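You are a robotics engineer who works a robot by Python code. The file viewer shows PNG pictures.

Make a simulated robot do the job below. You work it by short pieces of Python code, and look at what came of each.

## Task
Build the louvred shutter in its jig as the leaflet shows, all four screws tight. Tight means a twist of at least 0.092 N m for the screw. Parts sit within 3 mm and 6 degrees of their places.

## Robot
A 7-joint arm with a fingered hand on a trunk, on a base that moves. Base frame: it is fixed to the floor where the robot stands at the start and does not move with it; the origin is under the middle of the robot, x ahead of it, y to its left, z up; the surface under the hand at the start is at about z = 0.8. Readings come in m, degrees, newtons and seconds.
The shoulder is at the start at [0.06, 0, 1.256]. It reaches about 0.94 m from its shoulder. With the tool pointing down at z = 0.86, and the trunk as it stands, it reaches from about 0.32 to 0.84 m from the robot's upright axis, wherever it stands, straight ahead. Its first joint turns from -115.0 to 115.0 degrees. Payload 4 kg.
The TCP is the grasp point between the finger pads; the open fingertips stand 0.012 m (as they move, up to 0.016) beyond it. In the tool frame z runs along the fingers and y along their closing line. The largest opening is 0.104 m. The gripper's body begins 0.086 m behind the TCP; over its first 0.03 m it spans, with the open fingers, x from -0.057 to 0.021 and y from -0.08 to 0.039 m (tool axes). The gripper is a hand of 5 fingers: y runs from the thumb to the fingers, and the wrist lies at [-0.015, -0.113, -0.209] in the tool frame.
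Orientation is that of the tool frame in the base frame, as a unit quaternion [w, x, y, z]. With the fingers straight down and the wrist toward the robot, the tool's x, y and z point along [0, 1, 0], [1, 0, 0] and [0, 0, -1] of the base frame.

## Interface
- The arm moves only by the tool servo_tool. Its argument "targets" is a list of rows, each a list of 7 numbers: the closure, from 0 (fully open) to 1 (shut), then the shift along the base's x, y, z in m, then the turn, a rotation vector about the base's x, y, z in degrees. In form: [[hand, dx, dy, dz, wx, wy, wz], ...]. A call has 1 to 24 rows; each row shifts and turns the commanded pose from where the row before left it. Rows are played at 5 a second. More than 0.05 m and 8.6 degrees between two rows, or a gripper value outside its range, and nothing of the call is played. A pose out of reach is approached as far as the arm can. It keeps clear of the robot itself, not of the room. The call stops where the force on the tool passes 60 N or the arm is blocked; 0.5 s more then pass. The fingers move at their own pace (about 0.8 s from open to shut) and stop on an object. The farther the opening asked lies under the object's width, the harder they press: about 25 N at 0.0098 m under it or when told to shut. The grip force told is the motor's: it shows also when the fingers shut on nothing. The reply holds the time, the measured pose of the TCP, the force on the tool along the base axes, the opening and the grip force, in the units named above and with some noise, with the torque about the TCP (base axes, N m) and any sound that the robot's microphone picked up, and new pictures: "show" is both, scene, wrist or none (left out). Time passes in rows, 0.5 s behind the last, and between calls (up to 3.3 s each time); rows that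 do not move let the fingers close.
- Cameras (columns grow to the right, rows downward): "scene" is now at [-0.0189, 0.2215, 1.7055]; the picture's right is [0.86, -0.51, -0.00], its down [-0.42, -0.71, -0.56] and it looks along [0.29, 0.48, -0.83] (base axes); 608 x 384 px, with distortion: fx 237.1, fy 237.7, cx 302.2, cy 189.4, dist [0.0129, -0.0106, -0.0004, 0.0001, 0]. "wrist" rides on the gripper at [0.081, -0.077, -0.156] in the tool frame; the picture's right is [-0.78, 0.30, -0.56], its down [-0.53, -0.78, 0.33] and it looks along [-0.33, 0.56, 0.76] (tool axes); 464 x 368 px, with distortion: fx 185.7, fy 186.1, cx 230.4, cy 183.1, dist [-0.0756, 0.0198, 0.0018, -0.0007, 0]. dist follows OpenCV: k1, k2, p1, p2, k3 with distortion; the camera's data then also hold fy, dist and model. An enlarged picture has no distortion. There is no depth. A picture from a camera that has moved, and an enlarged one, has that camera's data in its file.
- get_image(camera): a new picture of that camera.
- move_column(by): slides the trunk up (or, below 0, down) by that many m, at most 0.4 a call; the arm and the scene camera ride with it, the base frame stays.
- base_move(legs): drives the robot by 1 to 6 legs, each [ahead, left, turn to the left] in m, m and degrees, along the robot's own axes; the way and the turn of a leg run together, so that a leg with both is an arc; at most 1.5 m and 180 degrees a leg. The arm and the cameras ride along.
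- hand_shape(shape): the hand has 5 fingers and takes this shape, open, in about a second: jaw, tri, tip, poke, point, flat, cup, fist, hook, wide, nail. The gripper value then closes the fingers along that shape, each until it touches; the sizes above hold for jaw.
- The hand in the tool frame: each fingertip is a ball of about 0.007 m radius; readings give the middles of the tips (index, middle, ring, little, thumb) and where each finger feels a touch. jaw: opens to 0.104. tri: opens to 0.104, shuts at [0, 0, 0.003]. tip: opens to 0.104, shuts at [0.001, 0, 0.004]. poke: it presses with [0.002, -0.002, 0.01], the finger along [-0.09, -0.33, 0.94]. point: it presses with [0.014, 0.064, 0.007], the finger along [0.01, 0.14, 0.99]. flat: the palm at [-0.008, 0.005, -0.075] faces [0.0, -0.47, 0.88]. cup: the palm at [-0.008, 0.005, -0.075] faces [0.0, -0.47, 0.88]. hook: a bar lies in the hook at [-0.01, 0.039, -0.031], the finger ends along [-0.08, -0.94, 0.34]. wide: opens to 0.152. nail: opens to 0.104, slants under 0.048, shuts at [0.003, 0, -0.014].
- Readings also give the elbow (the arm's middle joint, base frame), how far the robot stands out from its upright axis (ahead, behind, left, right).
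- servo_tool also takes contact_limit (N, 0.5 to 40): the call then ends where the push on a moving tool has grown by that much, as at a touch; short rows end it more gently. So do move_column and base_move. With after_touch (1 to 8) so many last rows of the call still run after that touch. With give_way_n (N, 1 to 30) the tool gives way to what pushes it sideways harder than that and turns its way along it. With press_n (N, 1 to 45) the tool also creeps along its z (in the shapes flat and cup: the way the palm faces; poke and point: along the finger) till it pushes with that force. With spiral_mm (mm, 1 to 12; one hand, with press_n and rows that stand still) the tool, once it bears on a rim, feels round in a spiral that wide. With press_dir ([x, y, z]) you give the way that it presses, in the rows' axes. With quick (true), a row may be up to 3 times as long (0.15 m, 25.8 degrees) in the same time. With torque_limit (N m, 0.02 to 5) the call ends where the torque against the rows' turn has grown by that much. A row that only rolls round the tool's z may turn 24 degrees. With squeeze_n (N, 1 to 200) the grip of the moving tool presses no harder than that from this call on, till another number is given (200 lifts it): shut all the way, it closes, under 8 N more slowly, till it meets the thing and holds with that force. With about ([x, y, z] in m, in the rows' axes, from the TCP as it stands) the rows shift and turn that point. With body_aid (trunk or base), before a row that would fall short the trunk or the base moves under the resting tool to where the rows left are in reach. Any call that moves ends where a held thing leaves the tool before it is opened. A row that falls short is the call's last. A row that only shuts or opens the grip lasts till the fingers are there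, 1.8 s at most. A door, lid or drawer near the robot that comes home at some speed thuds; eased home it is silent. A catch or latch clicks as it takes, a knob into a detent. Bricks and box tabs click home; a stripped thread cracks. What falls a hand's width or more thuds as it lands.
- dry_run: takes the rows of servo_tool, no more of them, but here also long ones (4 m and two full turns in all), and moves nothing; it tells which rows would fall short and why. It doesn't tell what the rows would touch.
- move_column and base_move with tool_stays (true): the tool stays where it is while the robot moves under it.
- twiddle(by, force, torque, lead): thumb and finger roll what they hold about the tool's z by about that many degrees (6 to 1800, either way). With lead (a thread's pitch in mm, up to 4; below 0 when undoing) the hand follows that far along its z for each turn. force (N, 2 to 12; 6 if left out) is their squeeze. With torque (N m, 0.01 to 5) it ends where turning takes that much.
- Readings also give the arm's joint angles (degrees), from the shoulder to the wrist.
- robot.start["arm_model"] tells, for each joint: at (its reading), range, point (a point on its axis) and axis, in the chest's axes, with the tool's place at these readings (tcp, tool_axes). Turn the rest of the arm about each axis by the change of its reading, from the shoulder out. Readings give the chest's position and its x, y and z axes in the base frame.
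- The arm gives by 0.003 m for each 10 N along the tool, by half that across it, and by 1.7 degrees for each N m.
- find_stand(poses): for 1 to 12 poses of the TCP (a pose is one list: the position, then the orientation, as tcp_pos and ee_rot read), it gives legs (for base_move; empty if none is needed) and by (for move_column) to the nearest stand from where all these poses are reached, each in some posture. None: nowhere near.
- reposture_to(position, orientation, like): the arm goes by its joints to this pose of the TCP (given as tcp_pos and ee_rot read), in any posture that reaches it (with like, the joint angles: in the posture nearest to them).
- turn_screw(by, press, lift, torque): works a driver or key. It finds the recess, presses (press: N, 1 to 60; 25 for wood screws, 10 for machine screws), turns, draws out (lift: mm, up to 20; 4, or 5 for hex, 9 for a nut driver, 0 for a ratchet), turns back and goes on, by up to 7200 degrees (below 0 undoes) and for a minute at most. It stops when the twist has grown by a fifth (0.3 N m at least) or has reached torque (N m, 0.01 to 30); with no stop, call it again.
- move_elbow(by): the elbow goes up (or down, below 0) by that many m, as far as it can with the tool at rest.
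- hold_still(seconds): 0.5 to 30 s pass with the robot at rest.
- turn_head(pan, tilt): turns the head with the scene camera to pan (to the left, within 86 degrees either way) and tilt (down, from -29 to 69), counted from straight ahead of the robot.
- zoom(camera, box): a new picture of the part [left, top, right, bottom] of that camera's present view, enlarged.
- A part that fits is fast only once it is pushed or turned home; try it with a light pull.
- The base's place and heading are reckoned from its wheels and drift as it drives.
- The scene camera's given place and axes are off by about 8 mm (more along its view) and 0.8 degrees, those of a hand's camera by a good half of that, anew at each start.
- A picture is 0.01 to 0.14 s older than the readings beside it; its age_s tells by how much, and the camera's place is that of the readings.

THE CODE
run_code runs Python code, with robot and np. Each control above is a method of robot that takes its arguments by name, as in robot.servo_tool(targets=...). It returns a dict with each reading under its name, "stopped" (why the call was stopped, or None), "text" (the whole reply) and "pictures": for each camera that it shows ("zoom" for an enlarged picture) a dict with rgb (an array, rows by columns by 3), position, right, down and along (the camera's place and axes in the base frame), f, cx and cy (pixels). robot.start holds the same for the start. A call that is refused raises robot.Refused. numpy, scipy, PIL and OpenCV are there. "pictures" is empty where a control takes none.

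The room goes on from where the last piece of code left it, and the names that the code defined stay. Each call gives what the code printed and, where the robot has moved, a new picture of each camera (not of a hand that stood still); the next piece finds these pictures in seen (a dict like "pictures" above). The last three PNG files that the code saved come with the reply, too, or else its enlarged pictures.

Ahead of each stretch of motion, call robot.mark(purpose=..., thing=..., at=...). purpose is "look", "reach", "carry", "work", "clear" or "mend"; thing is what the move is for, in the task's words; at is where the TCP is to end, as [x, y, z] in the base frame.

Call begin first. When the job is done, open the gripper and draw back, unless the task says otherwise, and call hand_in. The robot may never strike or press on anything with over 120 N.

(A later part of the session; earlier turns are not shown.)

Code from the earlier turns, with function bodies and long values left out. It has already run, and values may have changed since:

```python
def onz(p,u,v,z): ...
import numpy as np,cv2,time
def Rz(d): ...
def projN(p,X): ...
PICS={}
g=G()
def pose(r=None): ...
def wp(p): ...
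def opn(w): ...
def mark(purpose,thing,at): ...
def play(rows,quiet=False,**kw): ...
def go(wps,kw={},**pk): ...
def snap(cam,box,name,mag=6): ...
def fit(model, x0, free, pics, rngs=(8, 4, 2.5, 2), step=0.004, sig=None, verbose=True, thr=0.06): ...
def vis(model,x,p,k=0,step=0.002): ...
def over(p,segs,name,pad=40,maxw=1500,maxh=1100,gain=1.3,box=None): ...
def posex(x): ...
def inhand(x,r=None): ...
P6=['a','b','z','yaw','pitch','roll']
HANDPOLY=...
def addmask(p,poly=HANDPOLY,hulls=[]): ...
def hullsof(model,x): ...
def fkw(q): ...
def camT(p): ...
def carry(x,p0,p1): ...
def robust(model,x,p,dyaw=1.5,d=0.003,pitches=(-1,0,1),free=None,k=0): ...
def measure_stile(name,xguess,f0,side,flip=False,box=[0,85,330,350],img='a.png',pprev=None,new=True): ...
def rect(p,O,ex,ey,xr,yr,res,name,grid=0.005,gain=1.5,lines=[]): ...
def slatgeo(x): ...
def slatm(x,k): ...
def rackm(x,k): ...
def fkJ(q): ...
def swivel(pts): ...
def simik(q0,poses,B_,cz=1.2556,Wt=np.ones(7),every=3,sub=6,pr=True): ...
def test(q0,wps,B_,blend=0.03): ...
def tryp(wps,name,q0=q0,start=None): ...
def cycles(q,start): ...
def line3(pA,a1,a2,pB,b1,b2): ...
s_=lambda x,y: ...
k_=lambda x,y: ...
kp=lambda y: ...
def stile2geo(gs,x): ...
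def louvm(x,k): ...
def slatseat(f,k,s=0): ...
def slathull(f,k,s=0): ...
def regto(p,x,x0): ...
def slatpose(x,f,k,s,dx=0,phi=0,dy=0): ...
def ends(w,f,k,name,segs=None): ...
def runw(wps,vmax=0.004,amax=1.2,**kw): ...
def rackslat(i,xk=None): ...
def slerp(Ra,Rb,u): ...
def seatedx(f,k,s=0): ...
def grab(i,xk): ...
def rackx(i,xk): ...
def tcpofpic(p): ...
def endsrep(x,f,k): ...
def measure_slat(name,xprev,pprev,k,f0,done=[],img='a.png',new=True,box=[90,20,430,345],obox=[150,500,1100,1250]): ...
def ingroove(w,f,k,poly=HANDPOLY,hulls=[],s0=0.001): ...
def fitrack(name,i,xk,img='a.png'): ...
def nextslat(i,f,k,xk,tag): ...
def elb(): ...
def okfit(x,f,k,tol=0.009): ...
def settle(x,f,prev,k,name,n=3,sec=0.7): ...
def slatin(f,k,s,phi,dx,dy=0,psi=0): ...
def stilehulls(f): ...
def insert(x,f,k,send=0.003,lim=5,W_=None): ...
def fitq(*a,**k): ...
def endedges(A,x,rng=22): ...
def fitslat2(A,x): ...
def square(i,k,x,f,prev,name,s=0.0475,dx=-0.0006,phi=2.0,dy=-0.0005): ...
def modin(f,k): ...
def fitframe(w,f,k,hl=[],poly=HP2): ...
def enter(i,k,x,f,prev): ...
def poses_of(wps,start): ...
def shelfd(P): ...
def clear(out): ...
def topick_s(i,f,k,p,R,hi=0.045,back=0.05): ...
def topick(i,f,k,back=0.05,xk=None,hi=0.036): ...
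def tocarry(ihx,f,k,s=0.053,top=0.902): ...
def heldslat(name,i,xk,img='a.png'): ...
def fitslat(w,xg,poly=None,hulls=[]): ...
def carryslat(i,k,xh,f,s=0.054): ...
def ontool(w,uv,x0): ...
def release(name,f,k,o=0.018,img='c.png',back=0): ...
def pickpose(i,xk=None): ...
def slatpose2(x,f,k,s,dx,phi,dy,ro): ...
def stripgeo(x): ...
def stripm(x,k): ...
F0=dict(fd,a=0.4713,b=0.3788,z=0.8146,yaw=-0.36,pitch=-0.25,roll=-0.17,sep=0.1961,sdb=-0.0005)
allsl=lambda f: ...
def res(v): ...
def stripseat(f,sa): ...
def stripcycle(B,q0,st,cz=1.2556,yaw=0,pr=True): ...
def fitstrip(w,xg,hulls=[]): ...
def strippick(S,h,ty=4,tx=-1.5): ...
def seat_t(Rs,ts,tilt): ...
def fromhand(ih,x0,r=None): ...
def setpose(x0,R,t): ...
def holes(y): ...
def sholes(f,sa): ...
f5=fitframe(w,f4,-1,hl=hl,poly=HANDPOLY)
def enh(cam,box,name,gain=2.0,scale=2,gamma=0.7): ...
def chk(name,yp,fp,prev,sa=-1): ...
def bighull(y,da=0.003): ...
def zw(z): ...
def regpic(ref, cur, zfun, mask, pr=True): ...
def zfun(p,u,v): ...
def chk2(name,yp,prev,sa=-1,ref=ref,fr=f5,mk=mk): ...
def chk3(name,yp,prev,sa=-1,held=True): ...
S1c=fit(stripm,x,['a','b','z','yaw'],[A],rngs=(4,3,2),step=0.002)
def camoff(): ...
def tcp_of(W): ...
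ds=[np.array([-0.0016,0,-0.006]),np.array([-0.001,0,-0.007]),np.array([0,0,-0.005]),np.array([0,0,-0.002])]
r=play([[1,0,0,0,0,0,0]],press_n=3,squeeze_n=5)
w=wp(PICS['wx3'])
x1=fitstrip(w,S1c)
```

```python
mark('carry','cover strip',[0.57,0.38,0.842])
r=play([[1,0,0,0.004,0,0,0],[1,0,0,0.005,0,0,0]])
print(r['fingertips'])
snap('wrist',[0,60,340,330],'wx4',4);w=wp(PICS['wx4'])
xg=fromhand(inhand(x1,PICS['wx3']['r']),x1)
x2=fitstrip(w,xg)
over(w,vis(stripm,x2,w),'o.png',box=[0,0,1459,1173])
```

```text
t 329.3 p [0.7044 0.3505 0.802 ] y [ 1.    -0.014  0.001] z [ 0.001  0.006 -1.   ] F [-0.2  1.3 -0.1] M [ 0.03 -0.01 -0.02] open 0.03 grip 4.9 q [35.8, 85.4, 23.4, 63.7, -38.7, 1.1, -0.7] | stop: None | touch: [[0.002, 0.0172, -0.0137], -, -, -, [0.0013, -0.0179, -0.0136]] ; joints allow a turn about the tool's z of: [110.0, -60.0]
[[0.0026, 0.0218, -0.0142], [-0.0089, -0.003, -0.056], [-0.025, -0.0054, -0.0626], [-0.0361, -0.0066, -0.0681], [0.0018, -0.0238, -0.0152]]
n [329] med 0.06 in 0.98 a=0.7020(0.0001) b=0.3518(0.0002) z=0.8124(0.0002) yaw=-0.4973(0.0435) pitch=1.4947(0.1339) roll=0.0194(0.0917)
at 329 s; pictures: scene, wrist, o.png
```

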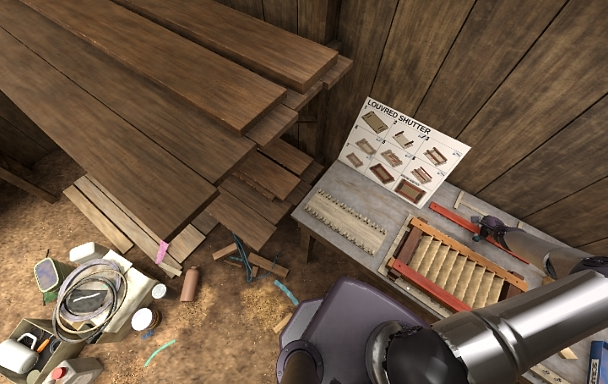

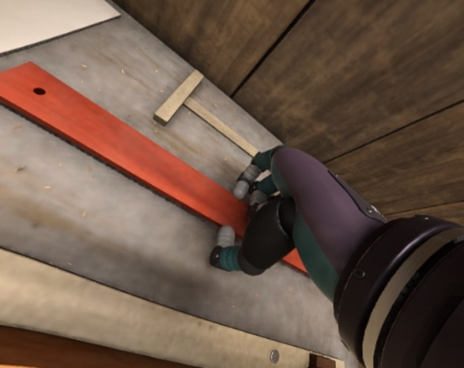

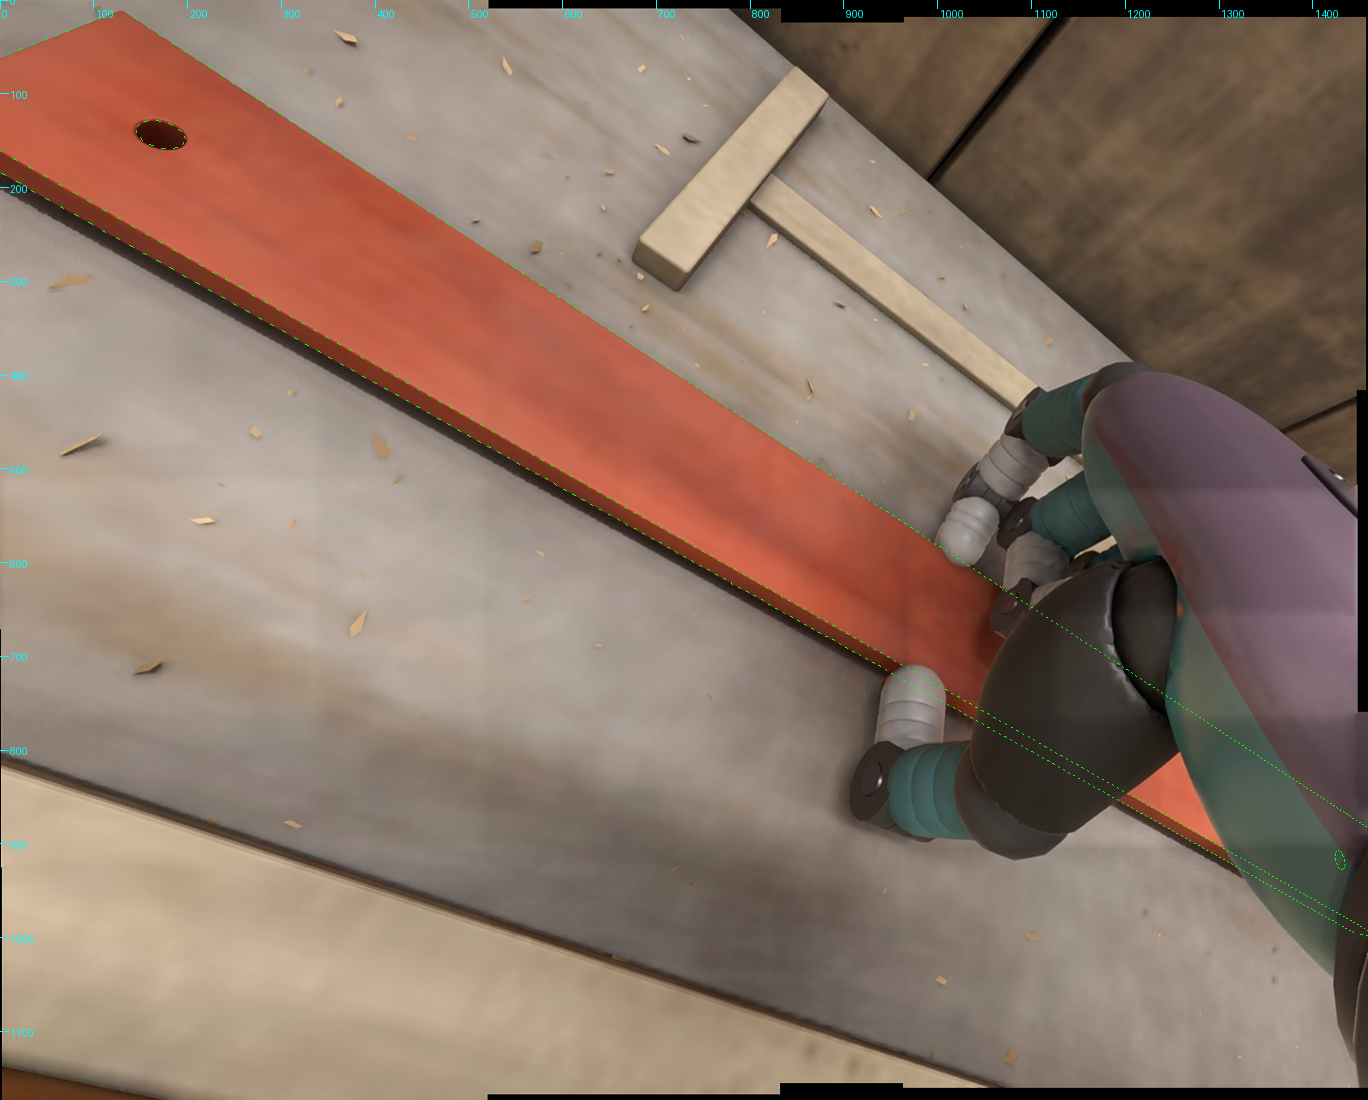

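```python
ihn=inhand(x2,PICS['wx4']['r'])
Rs,ts=stripseat(f5,+1);Rs0,ts0=stripseat(F0,+1);print(ts,ts0)
ts=(ts+ts0)/2
p0,R0=pose()
RT=Rz(-0.2-x2['yaw'])@R0
Rrel=RT@R0.T
pT=ts+[0,0,0.009]-Rrel@(posex(x2)[1]-p0)
print(pT)
wps=[(p0+[-0.01,0,0.035],R0),(np.array([0.655,0.36,pT[2]+0.011]),slerp(R0,RT,0.4)),(pT+[0.02,-0.003,0.006],RT),(pT,RT)]
r=go(wps,vmax=0.014,blend=0.02,ease=3)
snap('wrist',[0,30,340,330],'wx5',4);w=wp(PICS['wx5'])
xg=fromhand(ihn,x2)
x3=fitstrip(w,xg);hl=hullsof(stripm,x3)
ff=fitframe(w,F0,-1,hl=hl,poly=HANDPOLY)
print(((holes(x3)-sholes(ff,1))*1000).round(1))
over(w,vis(stripm,x3,w)+vis(louvm,ff,w),'o.png',box=[0,0,w['rgb'].shape[1],w['rgb'].shape[0]])
```

```text
[0.5701 0.3814 0.8495] [0.5692 0.378  0.8503]
[0.572  0.3784 0.8485]
t 333.3 p [0.5713 0.3778 0.8476] y [ 1.    -0.005  0.002] z [ 0.002  0.004 -1.   ] F [ 0.6  0.7 -0.7] M [0.01 0.   0.02] open 0.03 grip 4.9 q [33.9, 67.4, 9.5, 98.7, -30.4, -20.6, -0.5] | stop: None | touch: [[0.0021, 0.0163, -0.0127], -, -, -, [0.0019, -0.0178, -0.0126]] ; joints allow a turn about the tool's z of: [210.0, -10.0]
n [330] med 0.08 in 0.98 a=0.5709(0.0001) b=0.3799(0.0002) z=0.8579(0.0002) yaw=0.0625(0.0447) pitch=1.3683(0.1345) roll=-0.0043(0.0955)
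n [27] med 0.24 in 0.89 a=0.4689(0.0003) b=0.3874(0.0005) z=0.8263(0.0011) yaw=-2.7494(0.1259) pitch=-0.6120(0.2676) roll=-7.4721(0.3871)
[[ -4.6  -5.4  18.4]
 [ 13.   -8.8 -27.4]]
at 333 s; pictures: scene, wrist, o.png
```

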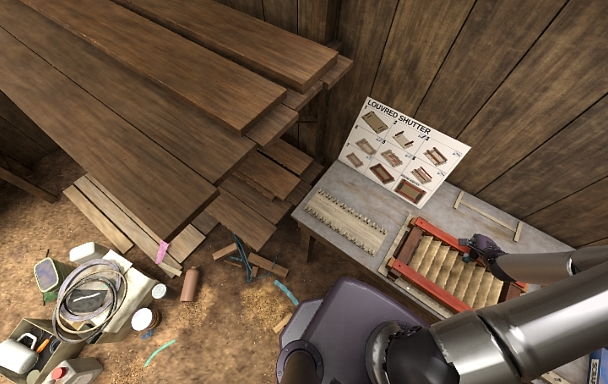

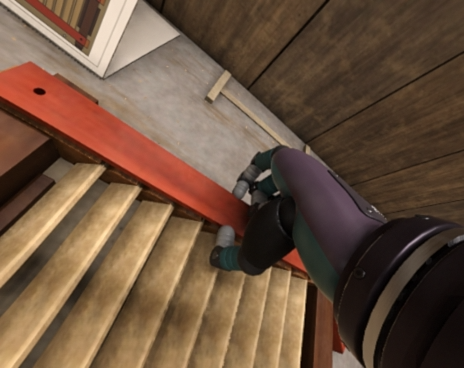

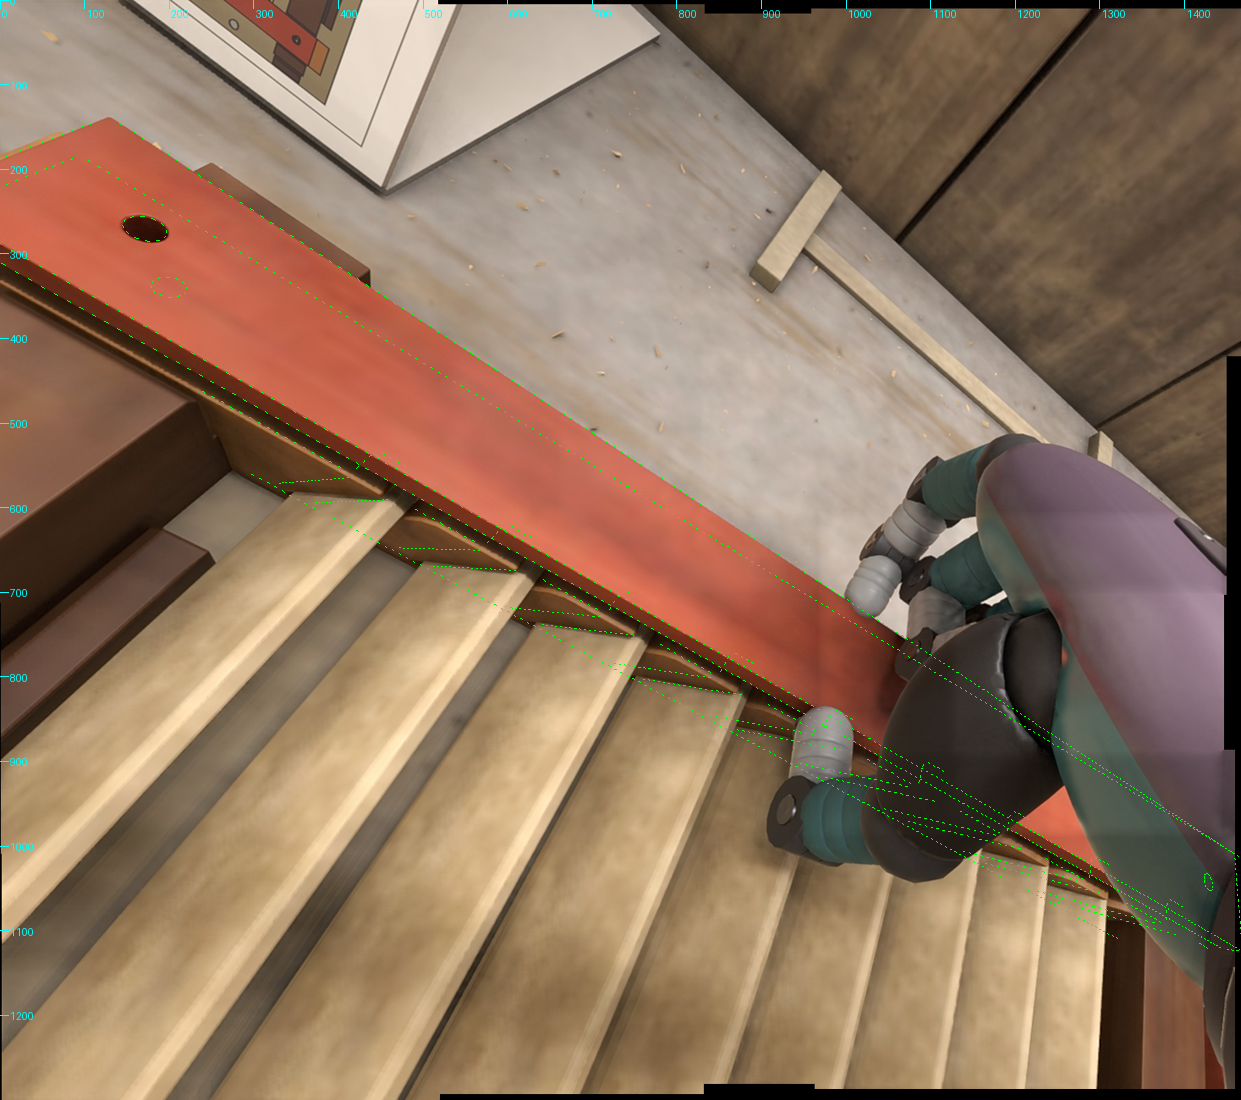

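```python
segs,_,_,_=None,None,None,None
out=louvm(F0,0);print(len(out),[type(o) for o in out])
S_=np.array(out[0]);print(S_.shape)
far=S_[(S_[:,:,0].mean(1)>0)]
print(np.round(far[:14],4).tolist())
print([ (np.round(b_[0],4).tolist(),np.round(b_[1],4).tolist()) if len(b_)==2 else b_ for b_ in out[1]][:4])
z1=enh('wrist',[0,50,76,110],'a.png',1.3)
z2=enh('wrist',[0,95,114,185],'b.png',1.6)
z3=enh('wrist',[255,245,331,305],'c.png',1.6)
```

```text
4 [<class 'list'>, <class 'list'>, <class 'numpy.ndarray'>, <class 'numpy.ndarray'>]
(148, 2, 3)
[[[0.1155, -0.2111, 0.0353], [0.1156, 0.2106, 0.0353]], [[0.1155, -0.2111, 0.0353], [0.0805, -0.2111, 0.0353]], [[0.1156, 0.2106, 0.0353], [0.0806, 0.2106, 0.0353]], [[0.0805, -0.1552, 0.0], [0.0806, 0.1548, 0.0]], [[0.0805, -0.1359, 0.0353], [0.0885, -0.1359, 0.0353]], [[0.0885, -0.1442, 0.0353], [0.0885, -0.1358, 0.0353]], [[0.0805, -0.1452, 0.0333], [0.0805, -0.12, 0.0032]], [[0.0805, -0.1358, 0.0333], [0.0805, -0.1106, 0.0032]], [[0.0805, -0.1039, 0.0353], [0.0885, -0.1039, 0.0353]], [[0.0885, -0.1122, 0.0353], [0.0885, -0.1038, 0.0353]], [[0.0805, -0.1132, 0.0333], [0.0805, -0.0879, 0.0032]], [[0.0805, -0.1038, 0.0333], [0.0805, -0.0785, 0.0032]], [[0.0805, -0.0718, 0.0353], [0.0885, -0.0718, 0.0353]], [[0.0885, -0.0801, 0.0353], [0.0885, -0.0717, 0.0353]]]
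[([-0.1155, -0.2106, 0.0], [-0.0806, 0.2111, 0.0353]), ([0.0806, -0.2111, 0.0], [0.1155, 0.2106, 0.0353]), ([-0.131, -0.1938, 0.0], [0.131, -0.1578, 0.0348]), ([-0.131, 0.1578, 0.0], [0.131, 0.1938, 0.0348])]
at 333 s; pictures: a.png, b.png, c.png
```

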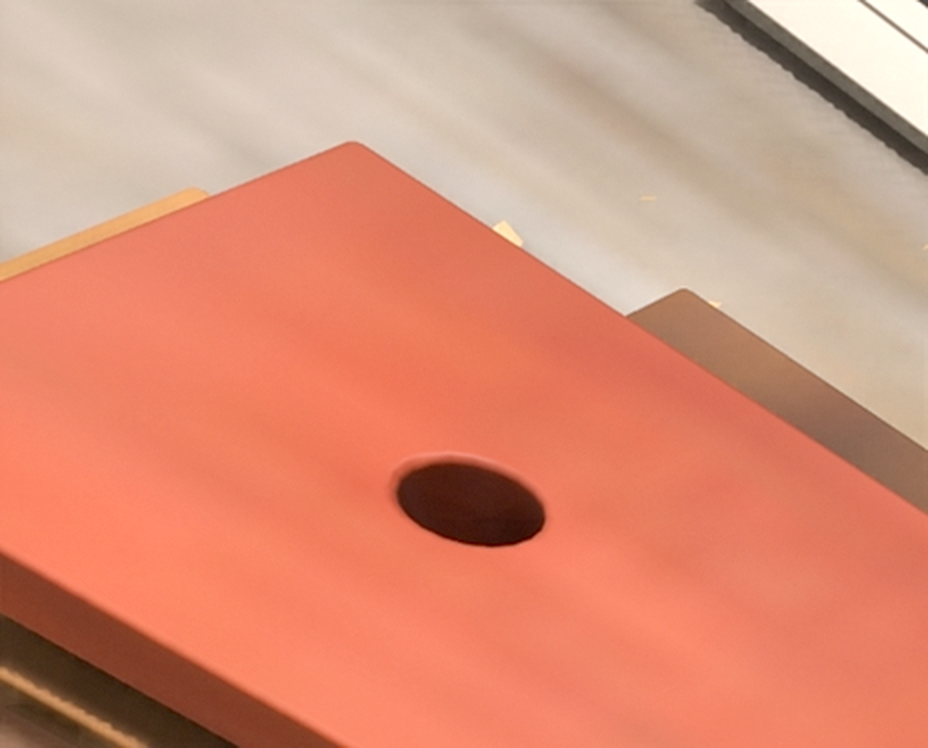

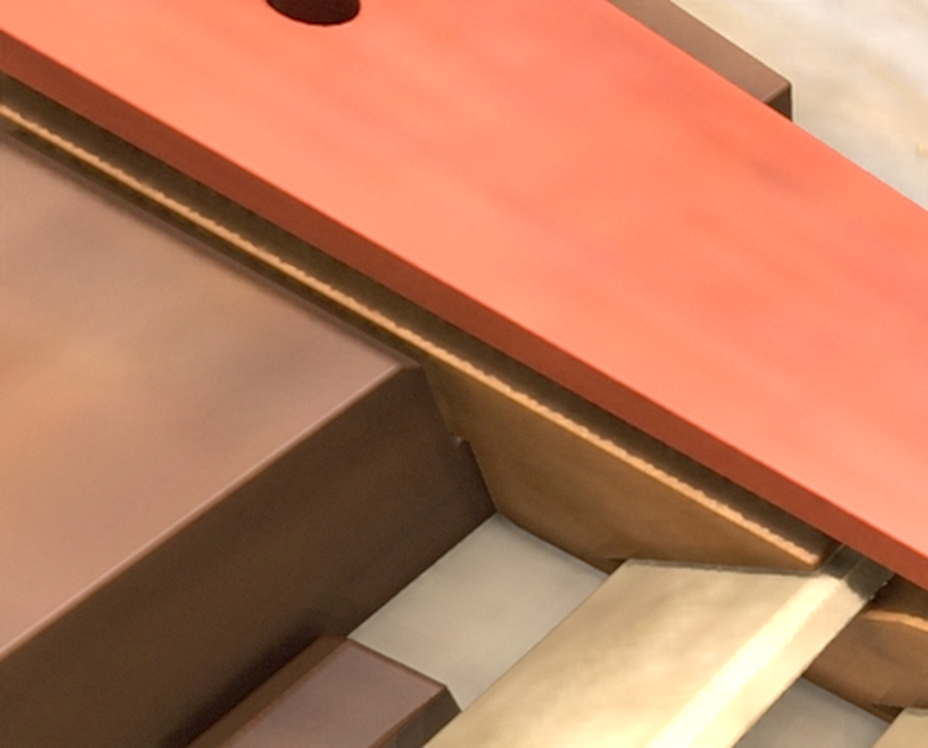

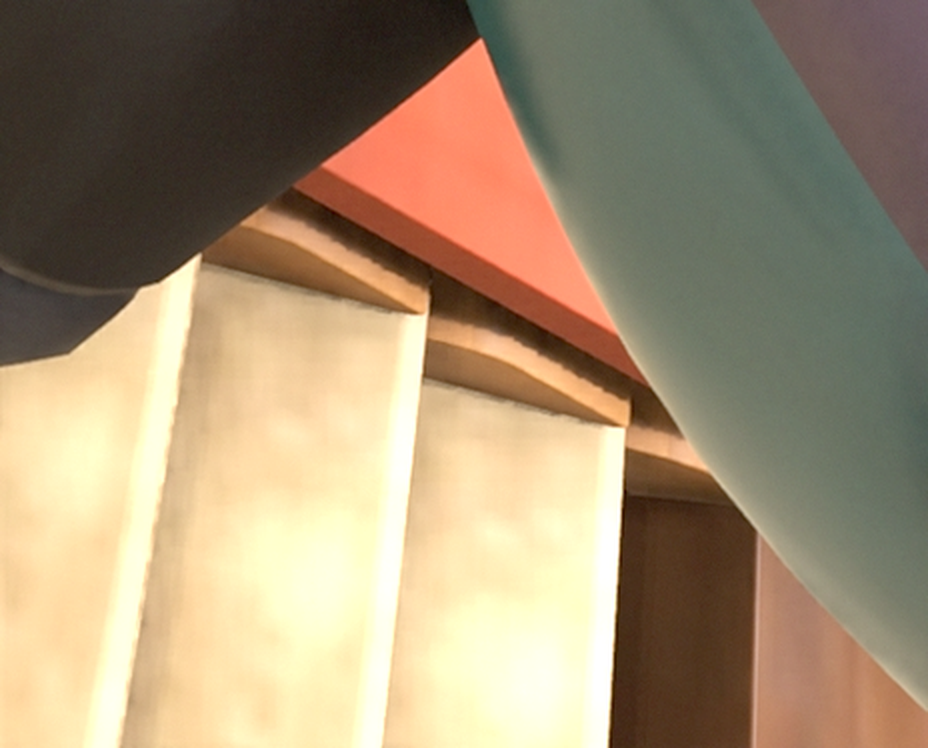

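```python
Z1,Z2,Z3=zw(z1),zw(z2),zw(z3)
print(Z1['position'],Z2['position'],Z3['position'],w['position'])
def P(Z,u,v,z): return onz(Z,u/2-0.25,v/2-0.25,z)
for zt in (0.849,0.851):
    print('zt',zt)
    print(' stile FL',P(Z1,199,185,zt),'end',P(Z1,0,262,zt))
    print(' rail end',P(Z1,684,287,zt-0.003),P(Z2,792,84,zt-0.003),'junction',P(Z2,420,365,zt-0.003),P(Z2,497,513,zt-0.0353))
    print(' inner edge',P(Z2,0,112,zt),P(Z2,400,343,zt),P(Z2,800,563,zt),P(Z3,415,309,zt),P(Z3,620,421,zt))
zs_=x3['z']
print('strip',P(Z1,354,139,zs_+0.0068),P(Z2,0,72,zs_),P(Z2,400,295,zs_),P(Z2,800,519,zs_),P(Z3,400,249,zs_),P(Z3,620,371,zs_))
print(holes(x3))
```

```text
[0.492  0.4576 1.0102] [0.492  0.4576 1.0102] [0.492  0.4576 1.0102] [0.492  0.4576 1.0102]
zt 0.849
 stile FL [0.589  0.5897 0.849 ] end [0.5767 0.5899 0.849 ]
 rail end [0.6057 0.5745 0.846 ] [0.6054 0.5376 0.846 ] junction [0.5528 0.5371 0.846 ] [0.5535 0.5361 0.8137]
 inner edge [0.5534 0.5703 0.849 ] [0.5526 0.5381 0.849 ] [0.5527 0.5005 0.849 ] [0.5522 0.2743 0.849 ] [0.5523 0.2417 0.849 ]
zt 0.851
 stile FL [0.5878 0.588  0.851 ] end [0.5756 0.5882 0.851 ]
 rail end [0.6044 0.5731 0.848 ] [0.6041 0.5366 0.848 ] junction [0.552  0.5361 0.848 ] [0.5529 0.5353 0.8157]
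 inner edge [0.5527 0.5689 0.851 ] [0.5518 0.5371 0.851 ] [0.5519 0.5    0.851 ] [0.5515 0.2766 0.851 ] [0.5516 0.2443 0.851 ]
strip [0.5883 0.576  0.8647] [0.5531 0.5667 0.8579] [0.5533 0.5367 0.8579] [0.5533 0.5009 0.8579] [0.5534 0.2874 0.8579] [0.5536 0.254  0.8579]
[[0.5707 0.5559 0.8579]
 [0.5711 0.2039 0.8579]]
at 333 s; pictures: none, as the robot has not moved
```

```python
d=g.Rw.T@np.array([-0.0016,-0.002,-0.0038])
r=play([[1,*(d/3),0,0,-0.07]]*3)
snap('wrist',[0,30,340,330],'wx6',4);w=wp(PICS['wx6'])
xg=fromhand(inhand(x3,PICS['wx5']['r']),x3)
x4=fit(stripm,xg,P6,[addmask(dict(w),HANDPOLY)],rngs=(5,3,2),step=0.002)
z1=enh('wrist',[0,50,76,110],'a.png',1.3)
z2=enh('wrist',[0,95,114,185],'b.png',1.6)
z3=enh('wrist',[255,245,331,305],'c.png',1.6)
```

```text
t 334.3 p [0.5694 0.3776 0.8435] y [ 1.    -0.013 -0.001] z [-0.001  0.002 -1.   ] F [-0.7  0.6 -0.9] M [-0.   -0.01  0.02] open 0.03 grip 5.0 q [33.8, 67.9, 9.1, 98.6, -29.9, -21.0, -0.6] | stop: None | touch: [[0.0017, 0.0163, -0.0134], -, -, -, [0.0019, -0.0182, -0.013]] ; joints allow a turn about the tool's z of: [60.0, -10.0]
n [276] med 0.15 in 0.95 a=0.5634(0.0002) b=0.3733(0.0002) z=0.8641(0.0003) yaw=-0.3533(0.0622) pitch=7.7858(0.1526) roll=0.0379(0.1019)
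at 334 s; pictures: scene, wrist, a.png, b.png, c.png
```

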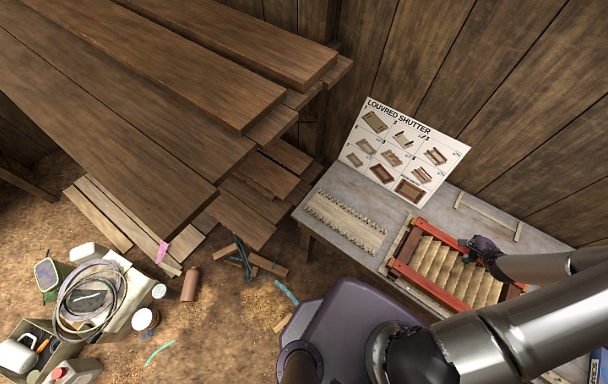

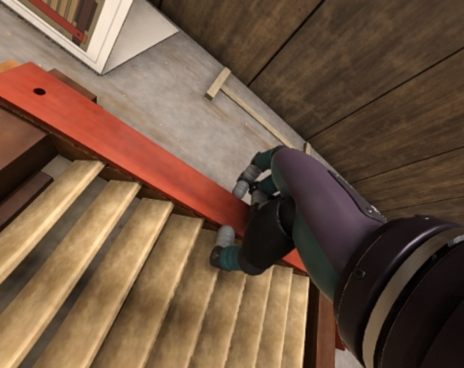

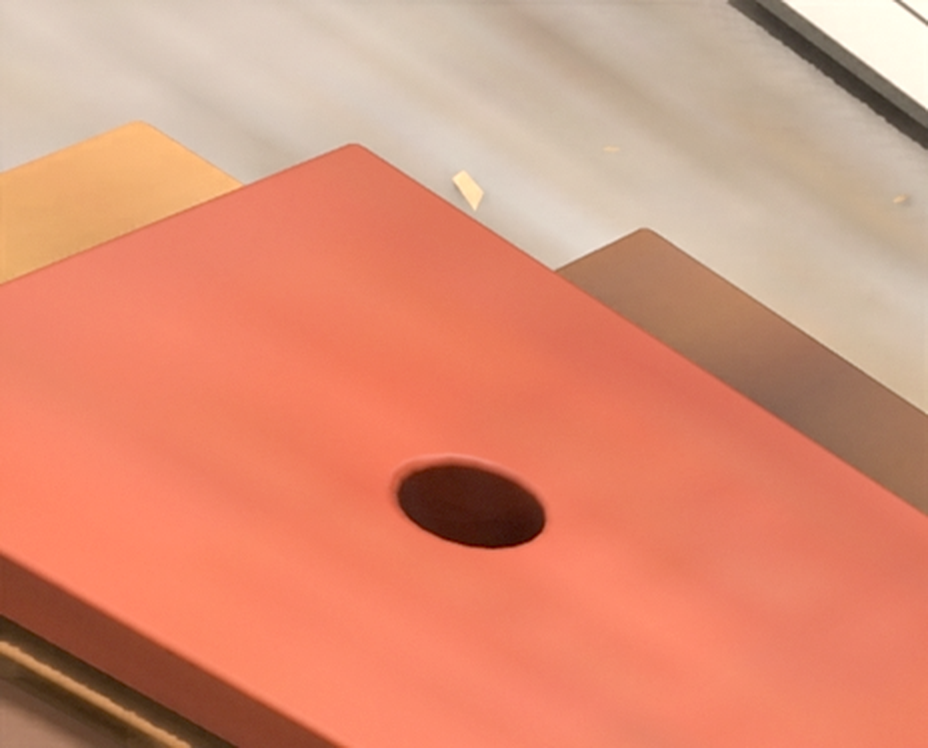

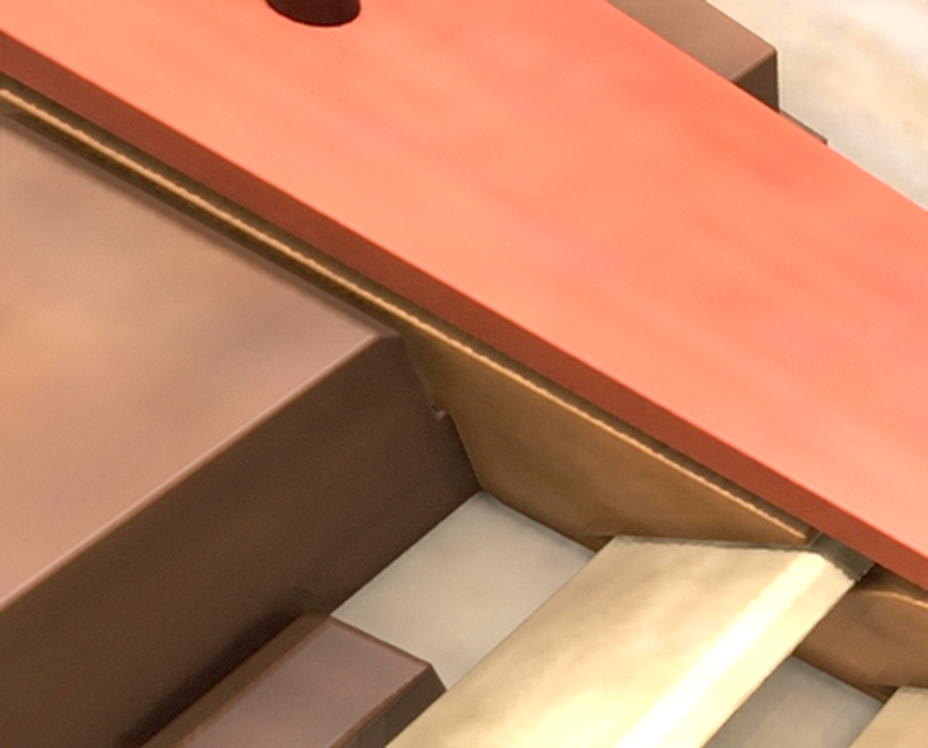

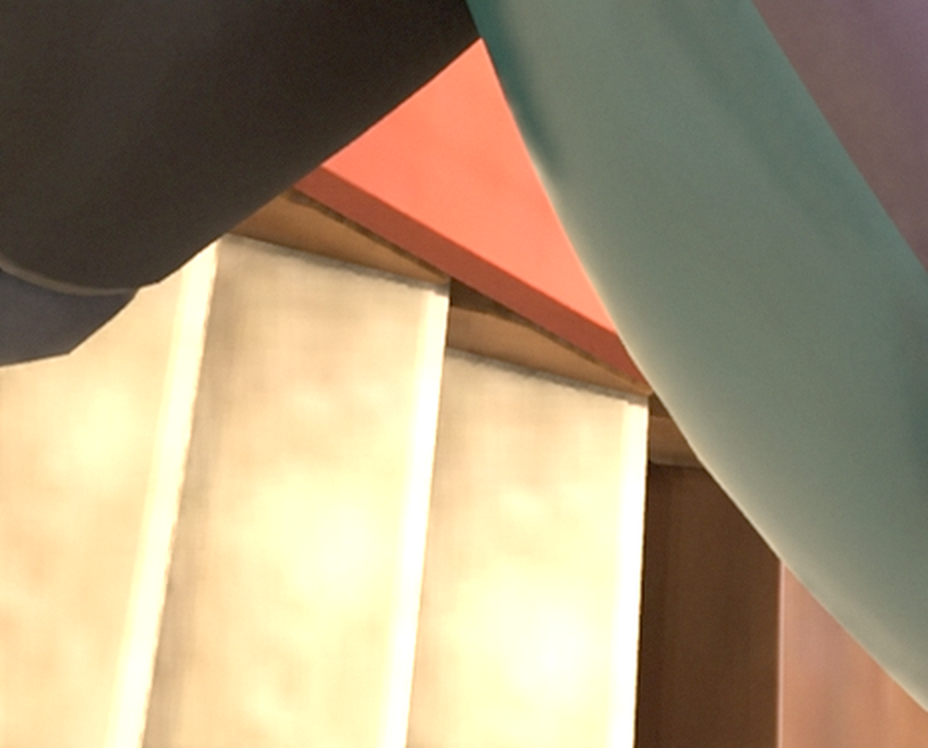

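```python
Z1,Z2,Z3=zw(z1),zw(z2),zw(z3)
print(Z1['position'])
zs_=x3['z']-0.0012+(Z1['position'][2]-1.0102);print(zs_)
for zt in (0.849,0.851):
    print('zt',zt)
    print(' stile FL',P(Z1,141,118,zt),'end',P(Z1,0,174,zt))
    print(' rail end',P(Z1,645,226,zt-0.003),P(Z2,777,50,zt-0.003))
    print(' inner edge',P(Z2,0,96,zt),P(Z2,400,320,zt),P(Z2,800,539,zt),P(Z3,430,273,zt),P(Z3,620,379,zt))
print('strip',P(Z1,356,141,zs_+0.0068),P(Z1,0,285,zs_+0.0072),P(Z2,0,73,zs_),P(Z2,400,296,zs_),P(Z2,800,520,zs_),P(Z3,400,249,zs_),P(Z3,620,371,zs_))
```

```text
[0.4912 0.4563 1.0062]
0.8526796309855533
zt 0.849
 stile FL [0.5889 0.5884 0.849 ] end [0.5802 0.5883 0.849 ]
 rail end [0.6058 0.5733 0.846 ] [0.6055 0.5366 0.846 ]
 inner edge [0.5534 0.5663 0.849 ] [0.5531 0.5354 0.849 ] [0.5531 0.4989 0.849 ] [0.5525 0.2746 0.849 ] [0.5523 0.2445 0.849 ]
zt 0.851
 stile FL [0.5877 0.5867 0.851 ] end [0.579  0.5866 0.851 ]
 rail end [0.6044 0.5718 0.848 ] [0.6041 0.5356 0.848 ]
 inner edge [0.5527 0.5649 0.851 ] [0.5523 0.5344 0.851 ] [0.5523 0.4983 0.851 ] [0.5517 0.2769 0.851 ] [0.5515 0.2472 0.851 ]
strip [0.5894 0.5742 0.8595] [0.568  0.5742 0.8599] [0.5538 0.5652 0.8527] [0.5537 0.5351 0.8527] [0.5534 0.499  0.8527] [0.5517 0.2834 0.8527] [0.5516 0.2495 0.8527]
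at 334 s; pictures: none, as the robot has not moved
```

```python
ds=[np.array([-0.0003,-0.0008,-0.0005]),np.array([0,0,-0.001]),np.array([0,0,-0.001]),np.array([0,0,-0.001])]
r=play([[1,*(g.Rw.T@d),0,0,0] for d in ds],contact_limit=1.5)
z1=enh('wrist',[0,50,76,110],'a.png',1.3)
z2=enh('wrist',[0,95,114,185],'b.png',1.6)
z3=enh('wrist',[255,245,331,305],'c.png',1.6)
```

```text
t 335.4 p [0.5698 0.376  0.8409] y [ 1.    -0.013  0.001] z [ 0.001  0.003 -1.   ] F [-0.4 -1.4  1. ] M [0.02 0.01 0.01] open 0.03 grip 4.8 q [33.9, 68.3, 9.1, 98.3, -30.1, -21.2, -0.6] | stop: None | touch: [[0.002, 0.017, -0.0127], -, -, -, [0.0018, -0.0181, -0.0133]] ; joints allow a turn about the tool's z of: [60.0, -10.0]
at 335 s; pictures: scene, wrist, a.png, b.png, c.png
```

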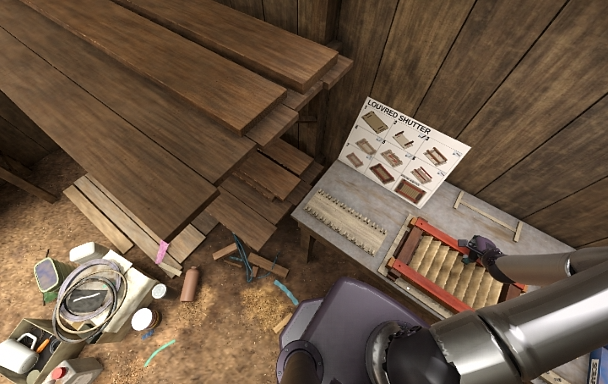

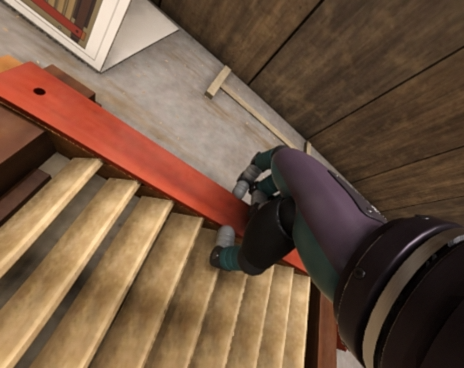

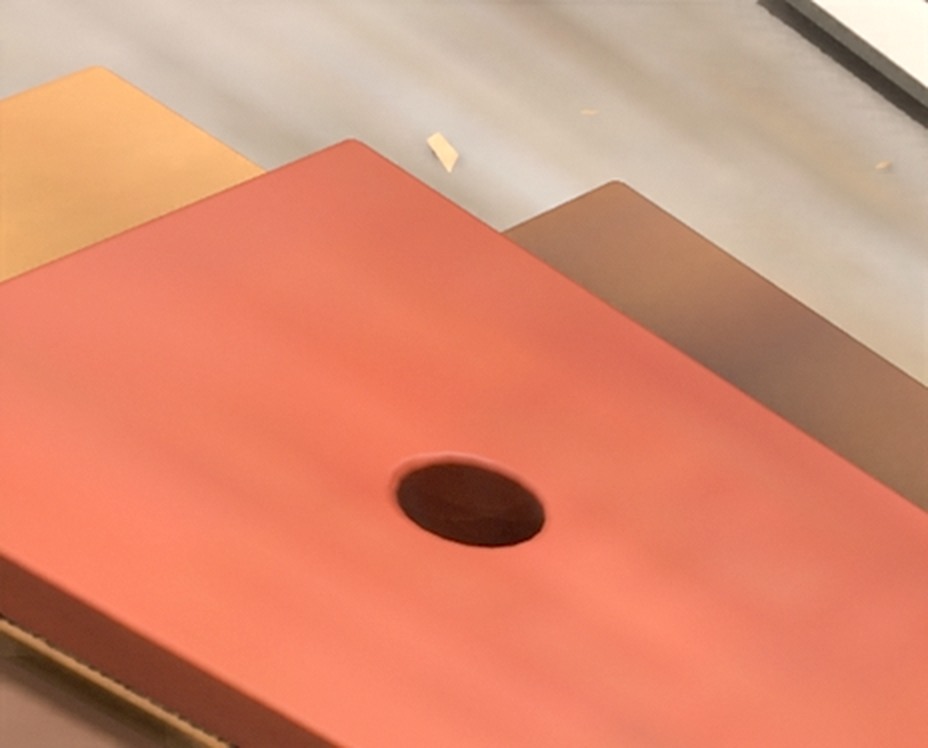

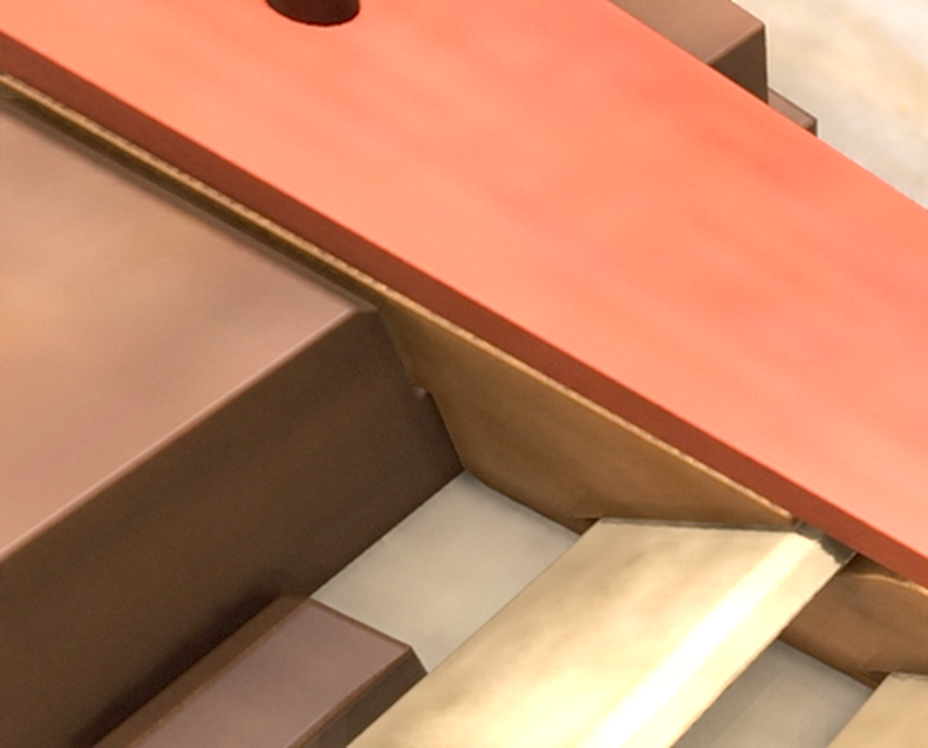

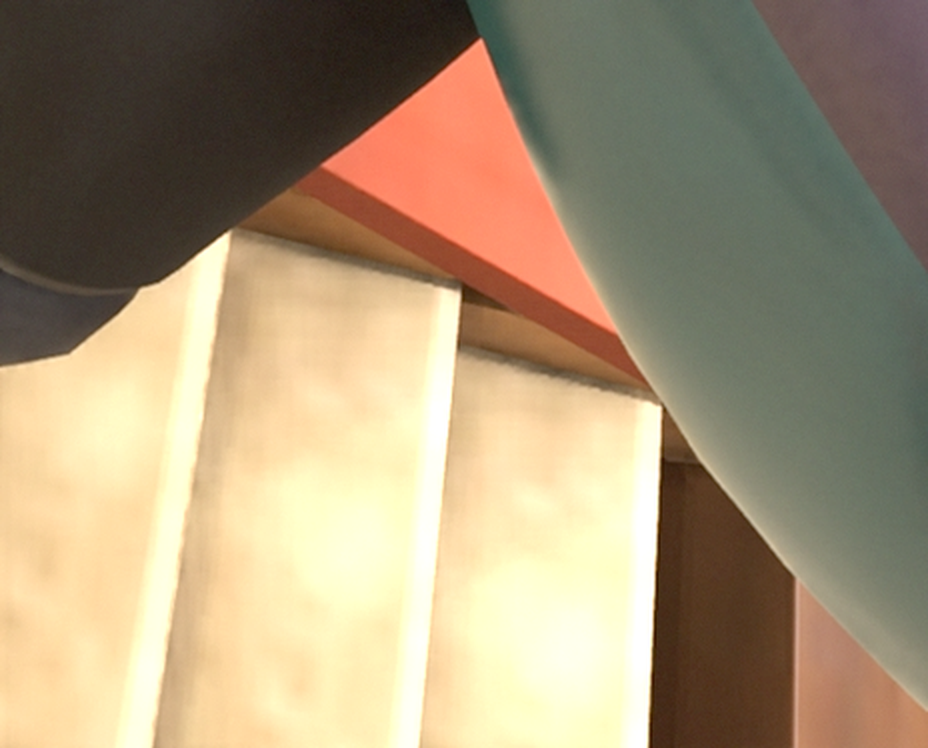

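```python
Z1,Z2,Z3=zw(z1),zw(z2),zw(z3)
print(Z1['position'])
zt=0.850;zs_=zt
print(' stile FL',P(Z1,98,63,zt),'end',P(Z1,0,100,zt),'far edge',P(Z1,264,172,zt))
print(' rail end',P(Z1,619,179,zt-0.003),P(Z2,766,24,zt-0.003))
print(' inner edge',P(Z2,0,80,zt),P(Z2,400,302,zt),P(Z2,780,512,zt))
print('strip',P(Z1,354,136,zs_+0.0072),P(Z1,0,283,zs_+0.0072),P(Z2,0,72,zs_),P(Z2,400,295,zs_),P(Z2,780,508,zs_),P(Z3,400,249,zs_),P(Z3,620,371,zs_))
print('hole',P(Z1,469,499,zs_+0.0072))
```

```text
[0.4912 0.4564 1.0043]
 stile FL [0.5887 0.5898 0.85  ] end [0.5828 0.5898 0.85  ] far edge [0.5885 0.581  0.85  ]
 rail end [0.6057 0.5746 0.847 ] [0.6054 0.5381 0.847 ]
 inner edge [0.5534 0.5656 0.85  ] [0.5533 0.5354 0.85  ] [0.5532 0.5013 0.85  ]
strip [0.5897 0.5751 0.8572] [0.5684 0.5752 0.8572] [0.5541 0.5661 0.85  ] [0.5539 0.5358 0.85  ] [0.5536 0.5016 0.85  ] [0.5515 0.2832 0.85  ] [0.5513 0.2494 0.85  ]
hole [0.5721 0.5553 0.8572]
at 335 s; pictures: none, as the robot has not moved
```

```python
mark('clear','cover strip',pose()[0]+[0,0,0.04])
g.grip=opn(0.046)
r=play([[g.grip,0,0,0,0,0,0]])
z1=enh('wrist',[0,50,76,110],'a.png',1.3)
z3=enh('wrist',[255,245,331,305],'c.png',1.6)
z2=enh('wrist',[180,150,300,270],'b.png',1.3)
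```

```text
t 336.9 p [0.5695 0.3763 0.8404] y [ 1.    -0.013 -0.001] z [-0.001  0.002 -1.   ] F [ 0.1 -0.6 -0.2] M [ 0.02 -0.01  0.02] open 0.0459 grip 0.1 q [33.9, 68.3, 9.0, 98.3, -30.0, -21.2, -0.6] | stop: None | mean force: [0.22, -0.09, 0.34] ; joints allow a turn about the tool's z of: [60.0, -10.0]
at 337 s; pictures: scene, wrist, a.png, c.png, b.png
```

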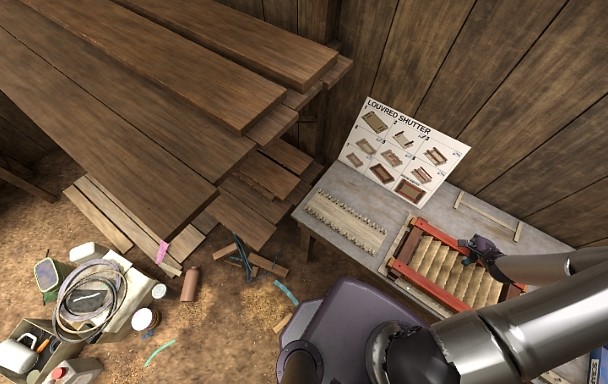

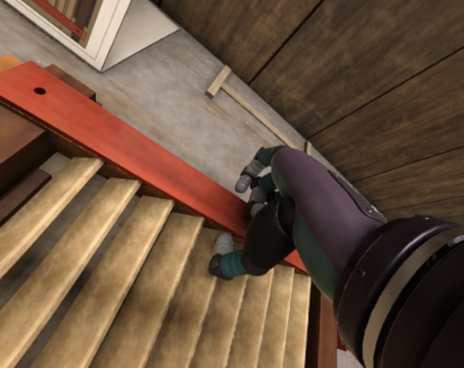

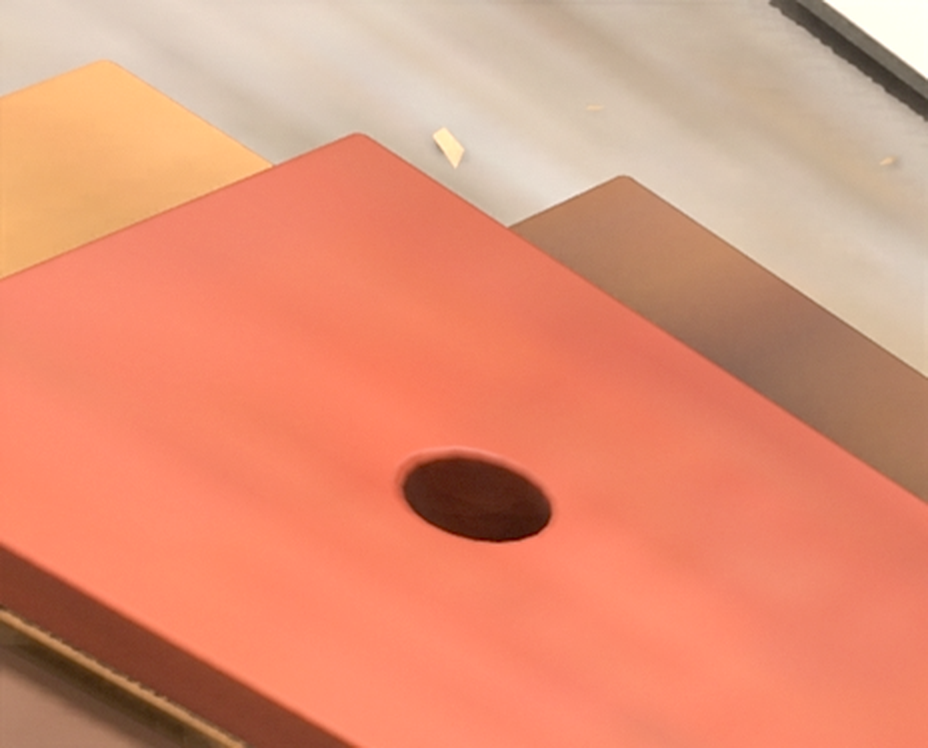

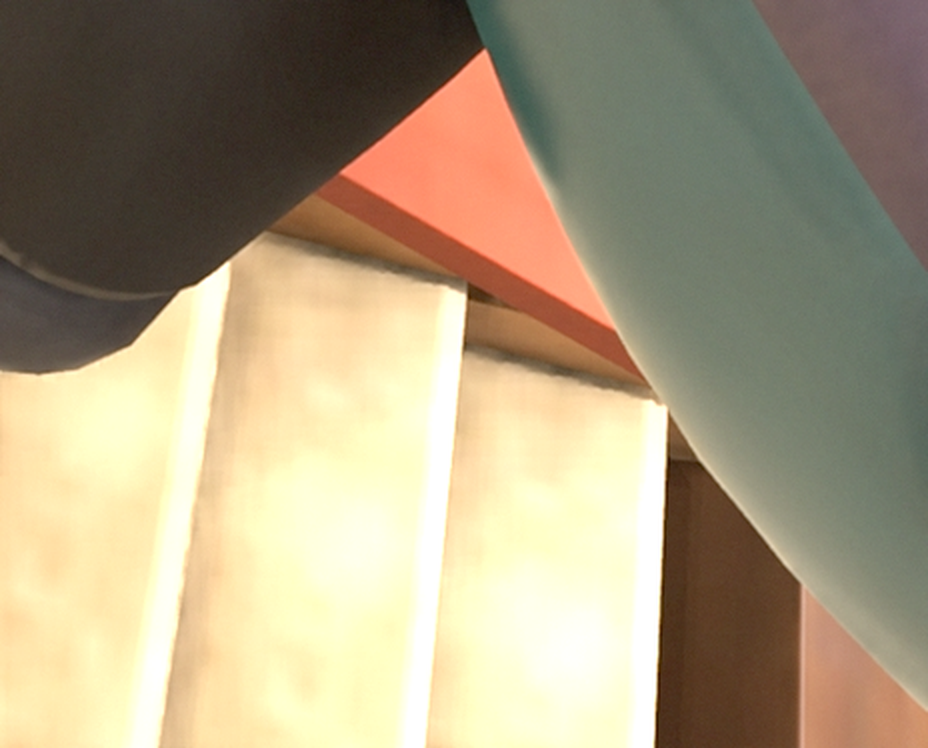

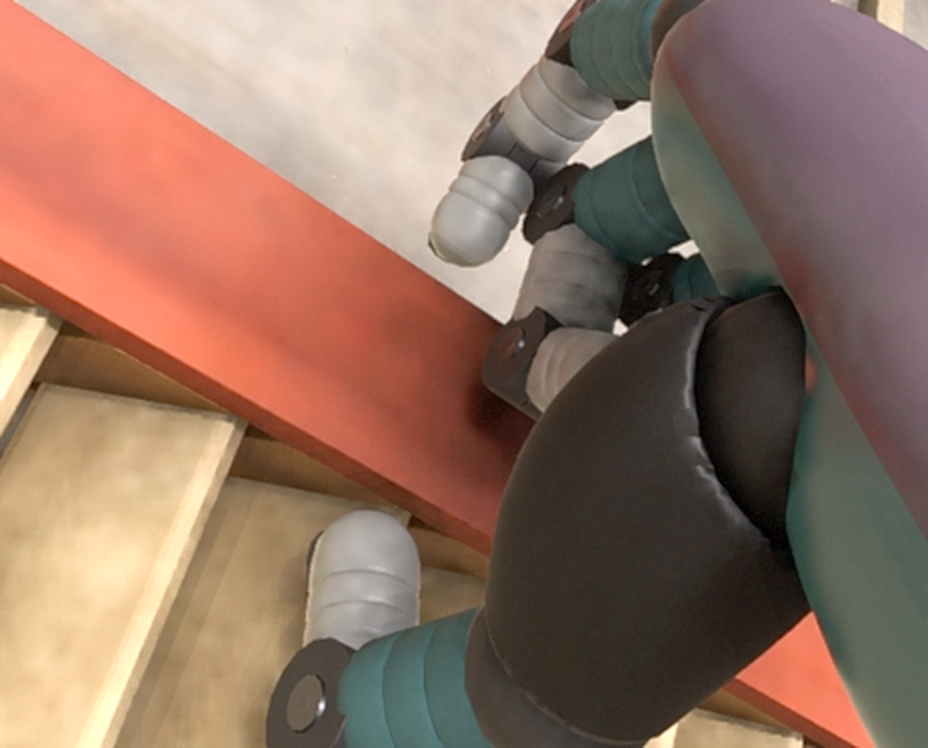

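```python
pts=np.array([[0.648,0.058,1.06],[0.648,0.058,0.87]])
for k,Pp in PICS.items():
    try:
        W=wp(Pp);uv=projN(W,pts);H_,W_=W['rgb'].shape[:2]
        dz=(pts-W['position'])@W['along']
        if (dz>0).all() and (uv[:,0]>0).all() and (uv[:,0]<W_).all() and (uv[:,1]>0).all() and (uv[:,1]<H_).all():
            print(k,Pp.get('cam'),W['rgb'].shape,round(W['f']),np.round(W['position'],2),uv.round().tolist())
    except Exception as e: print(k,'err',e)
z=enh('scene',[360,95,476,210],'a.png',1.0,gamma=1)
```

```text
s1 scene (1146, 1578, 3) 1423 [0.08 0.11 1.71] [[899.0, 68.0], [986.0, 235.0]]
w0 wrist (2066, 1941, 3) 1114 [0.43 0.14 1.22] [[1343.0, 296.0], [1094.0, 712.0]]
s2 scene (1112, 1549, 3) 1423 [ 0.04 -0.37  1.71] [[868.0, 151.0], [1019.0, 319.0]]
s6 scene (908, 1191, 3) 1423 [0.03 0.05 1.69] [[242.0, 145.0], [137.0, 323.0]]
at 337 s; pictures: a.png
```

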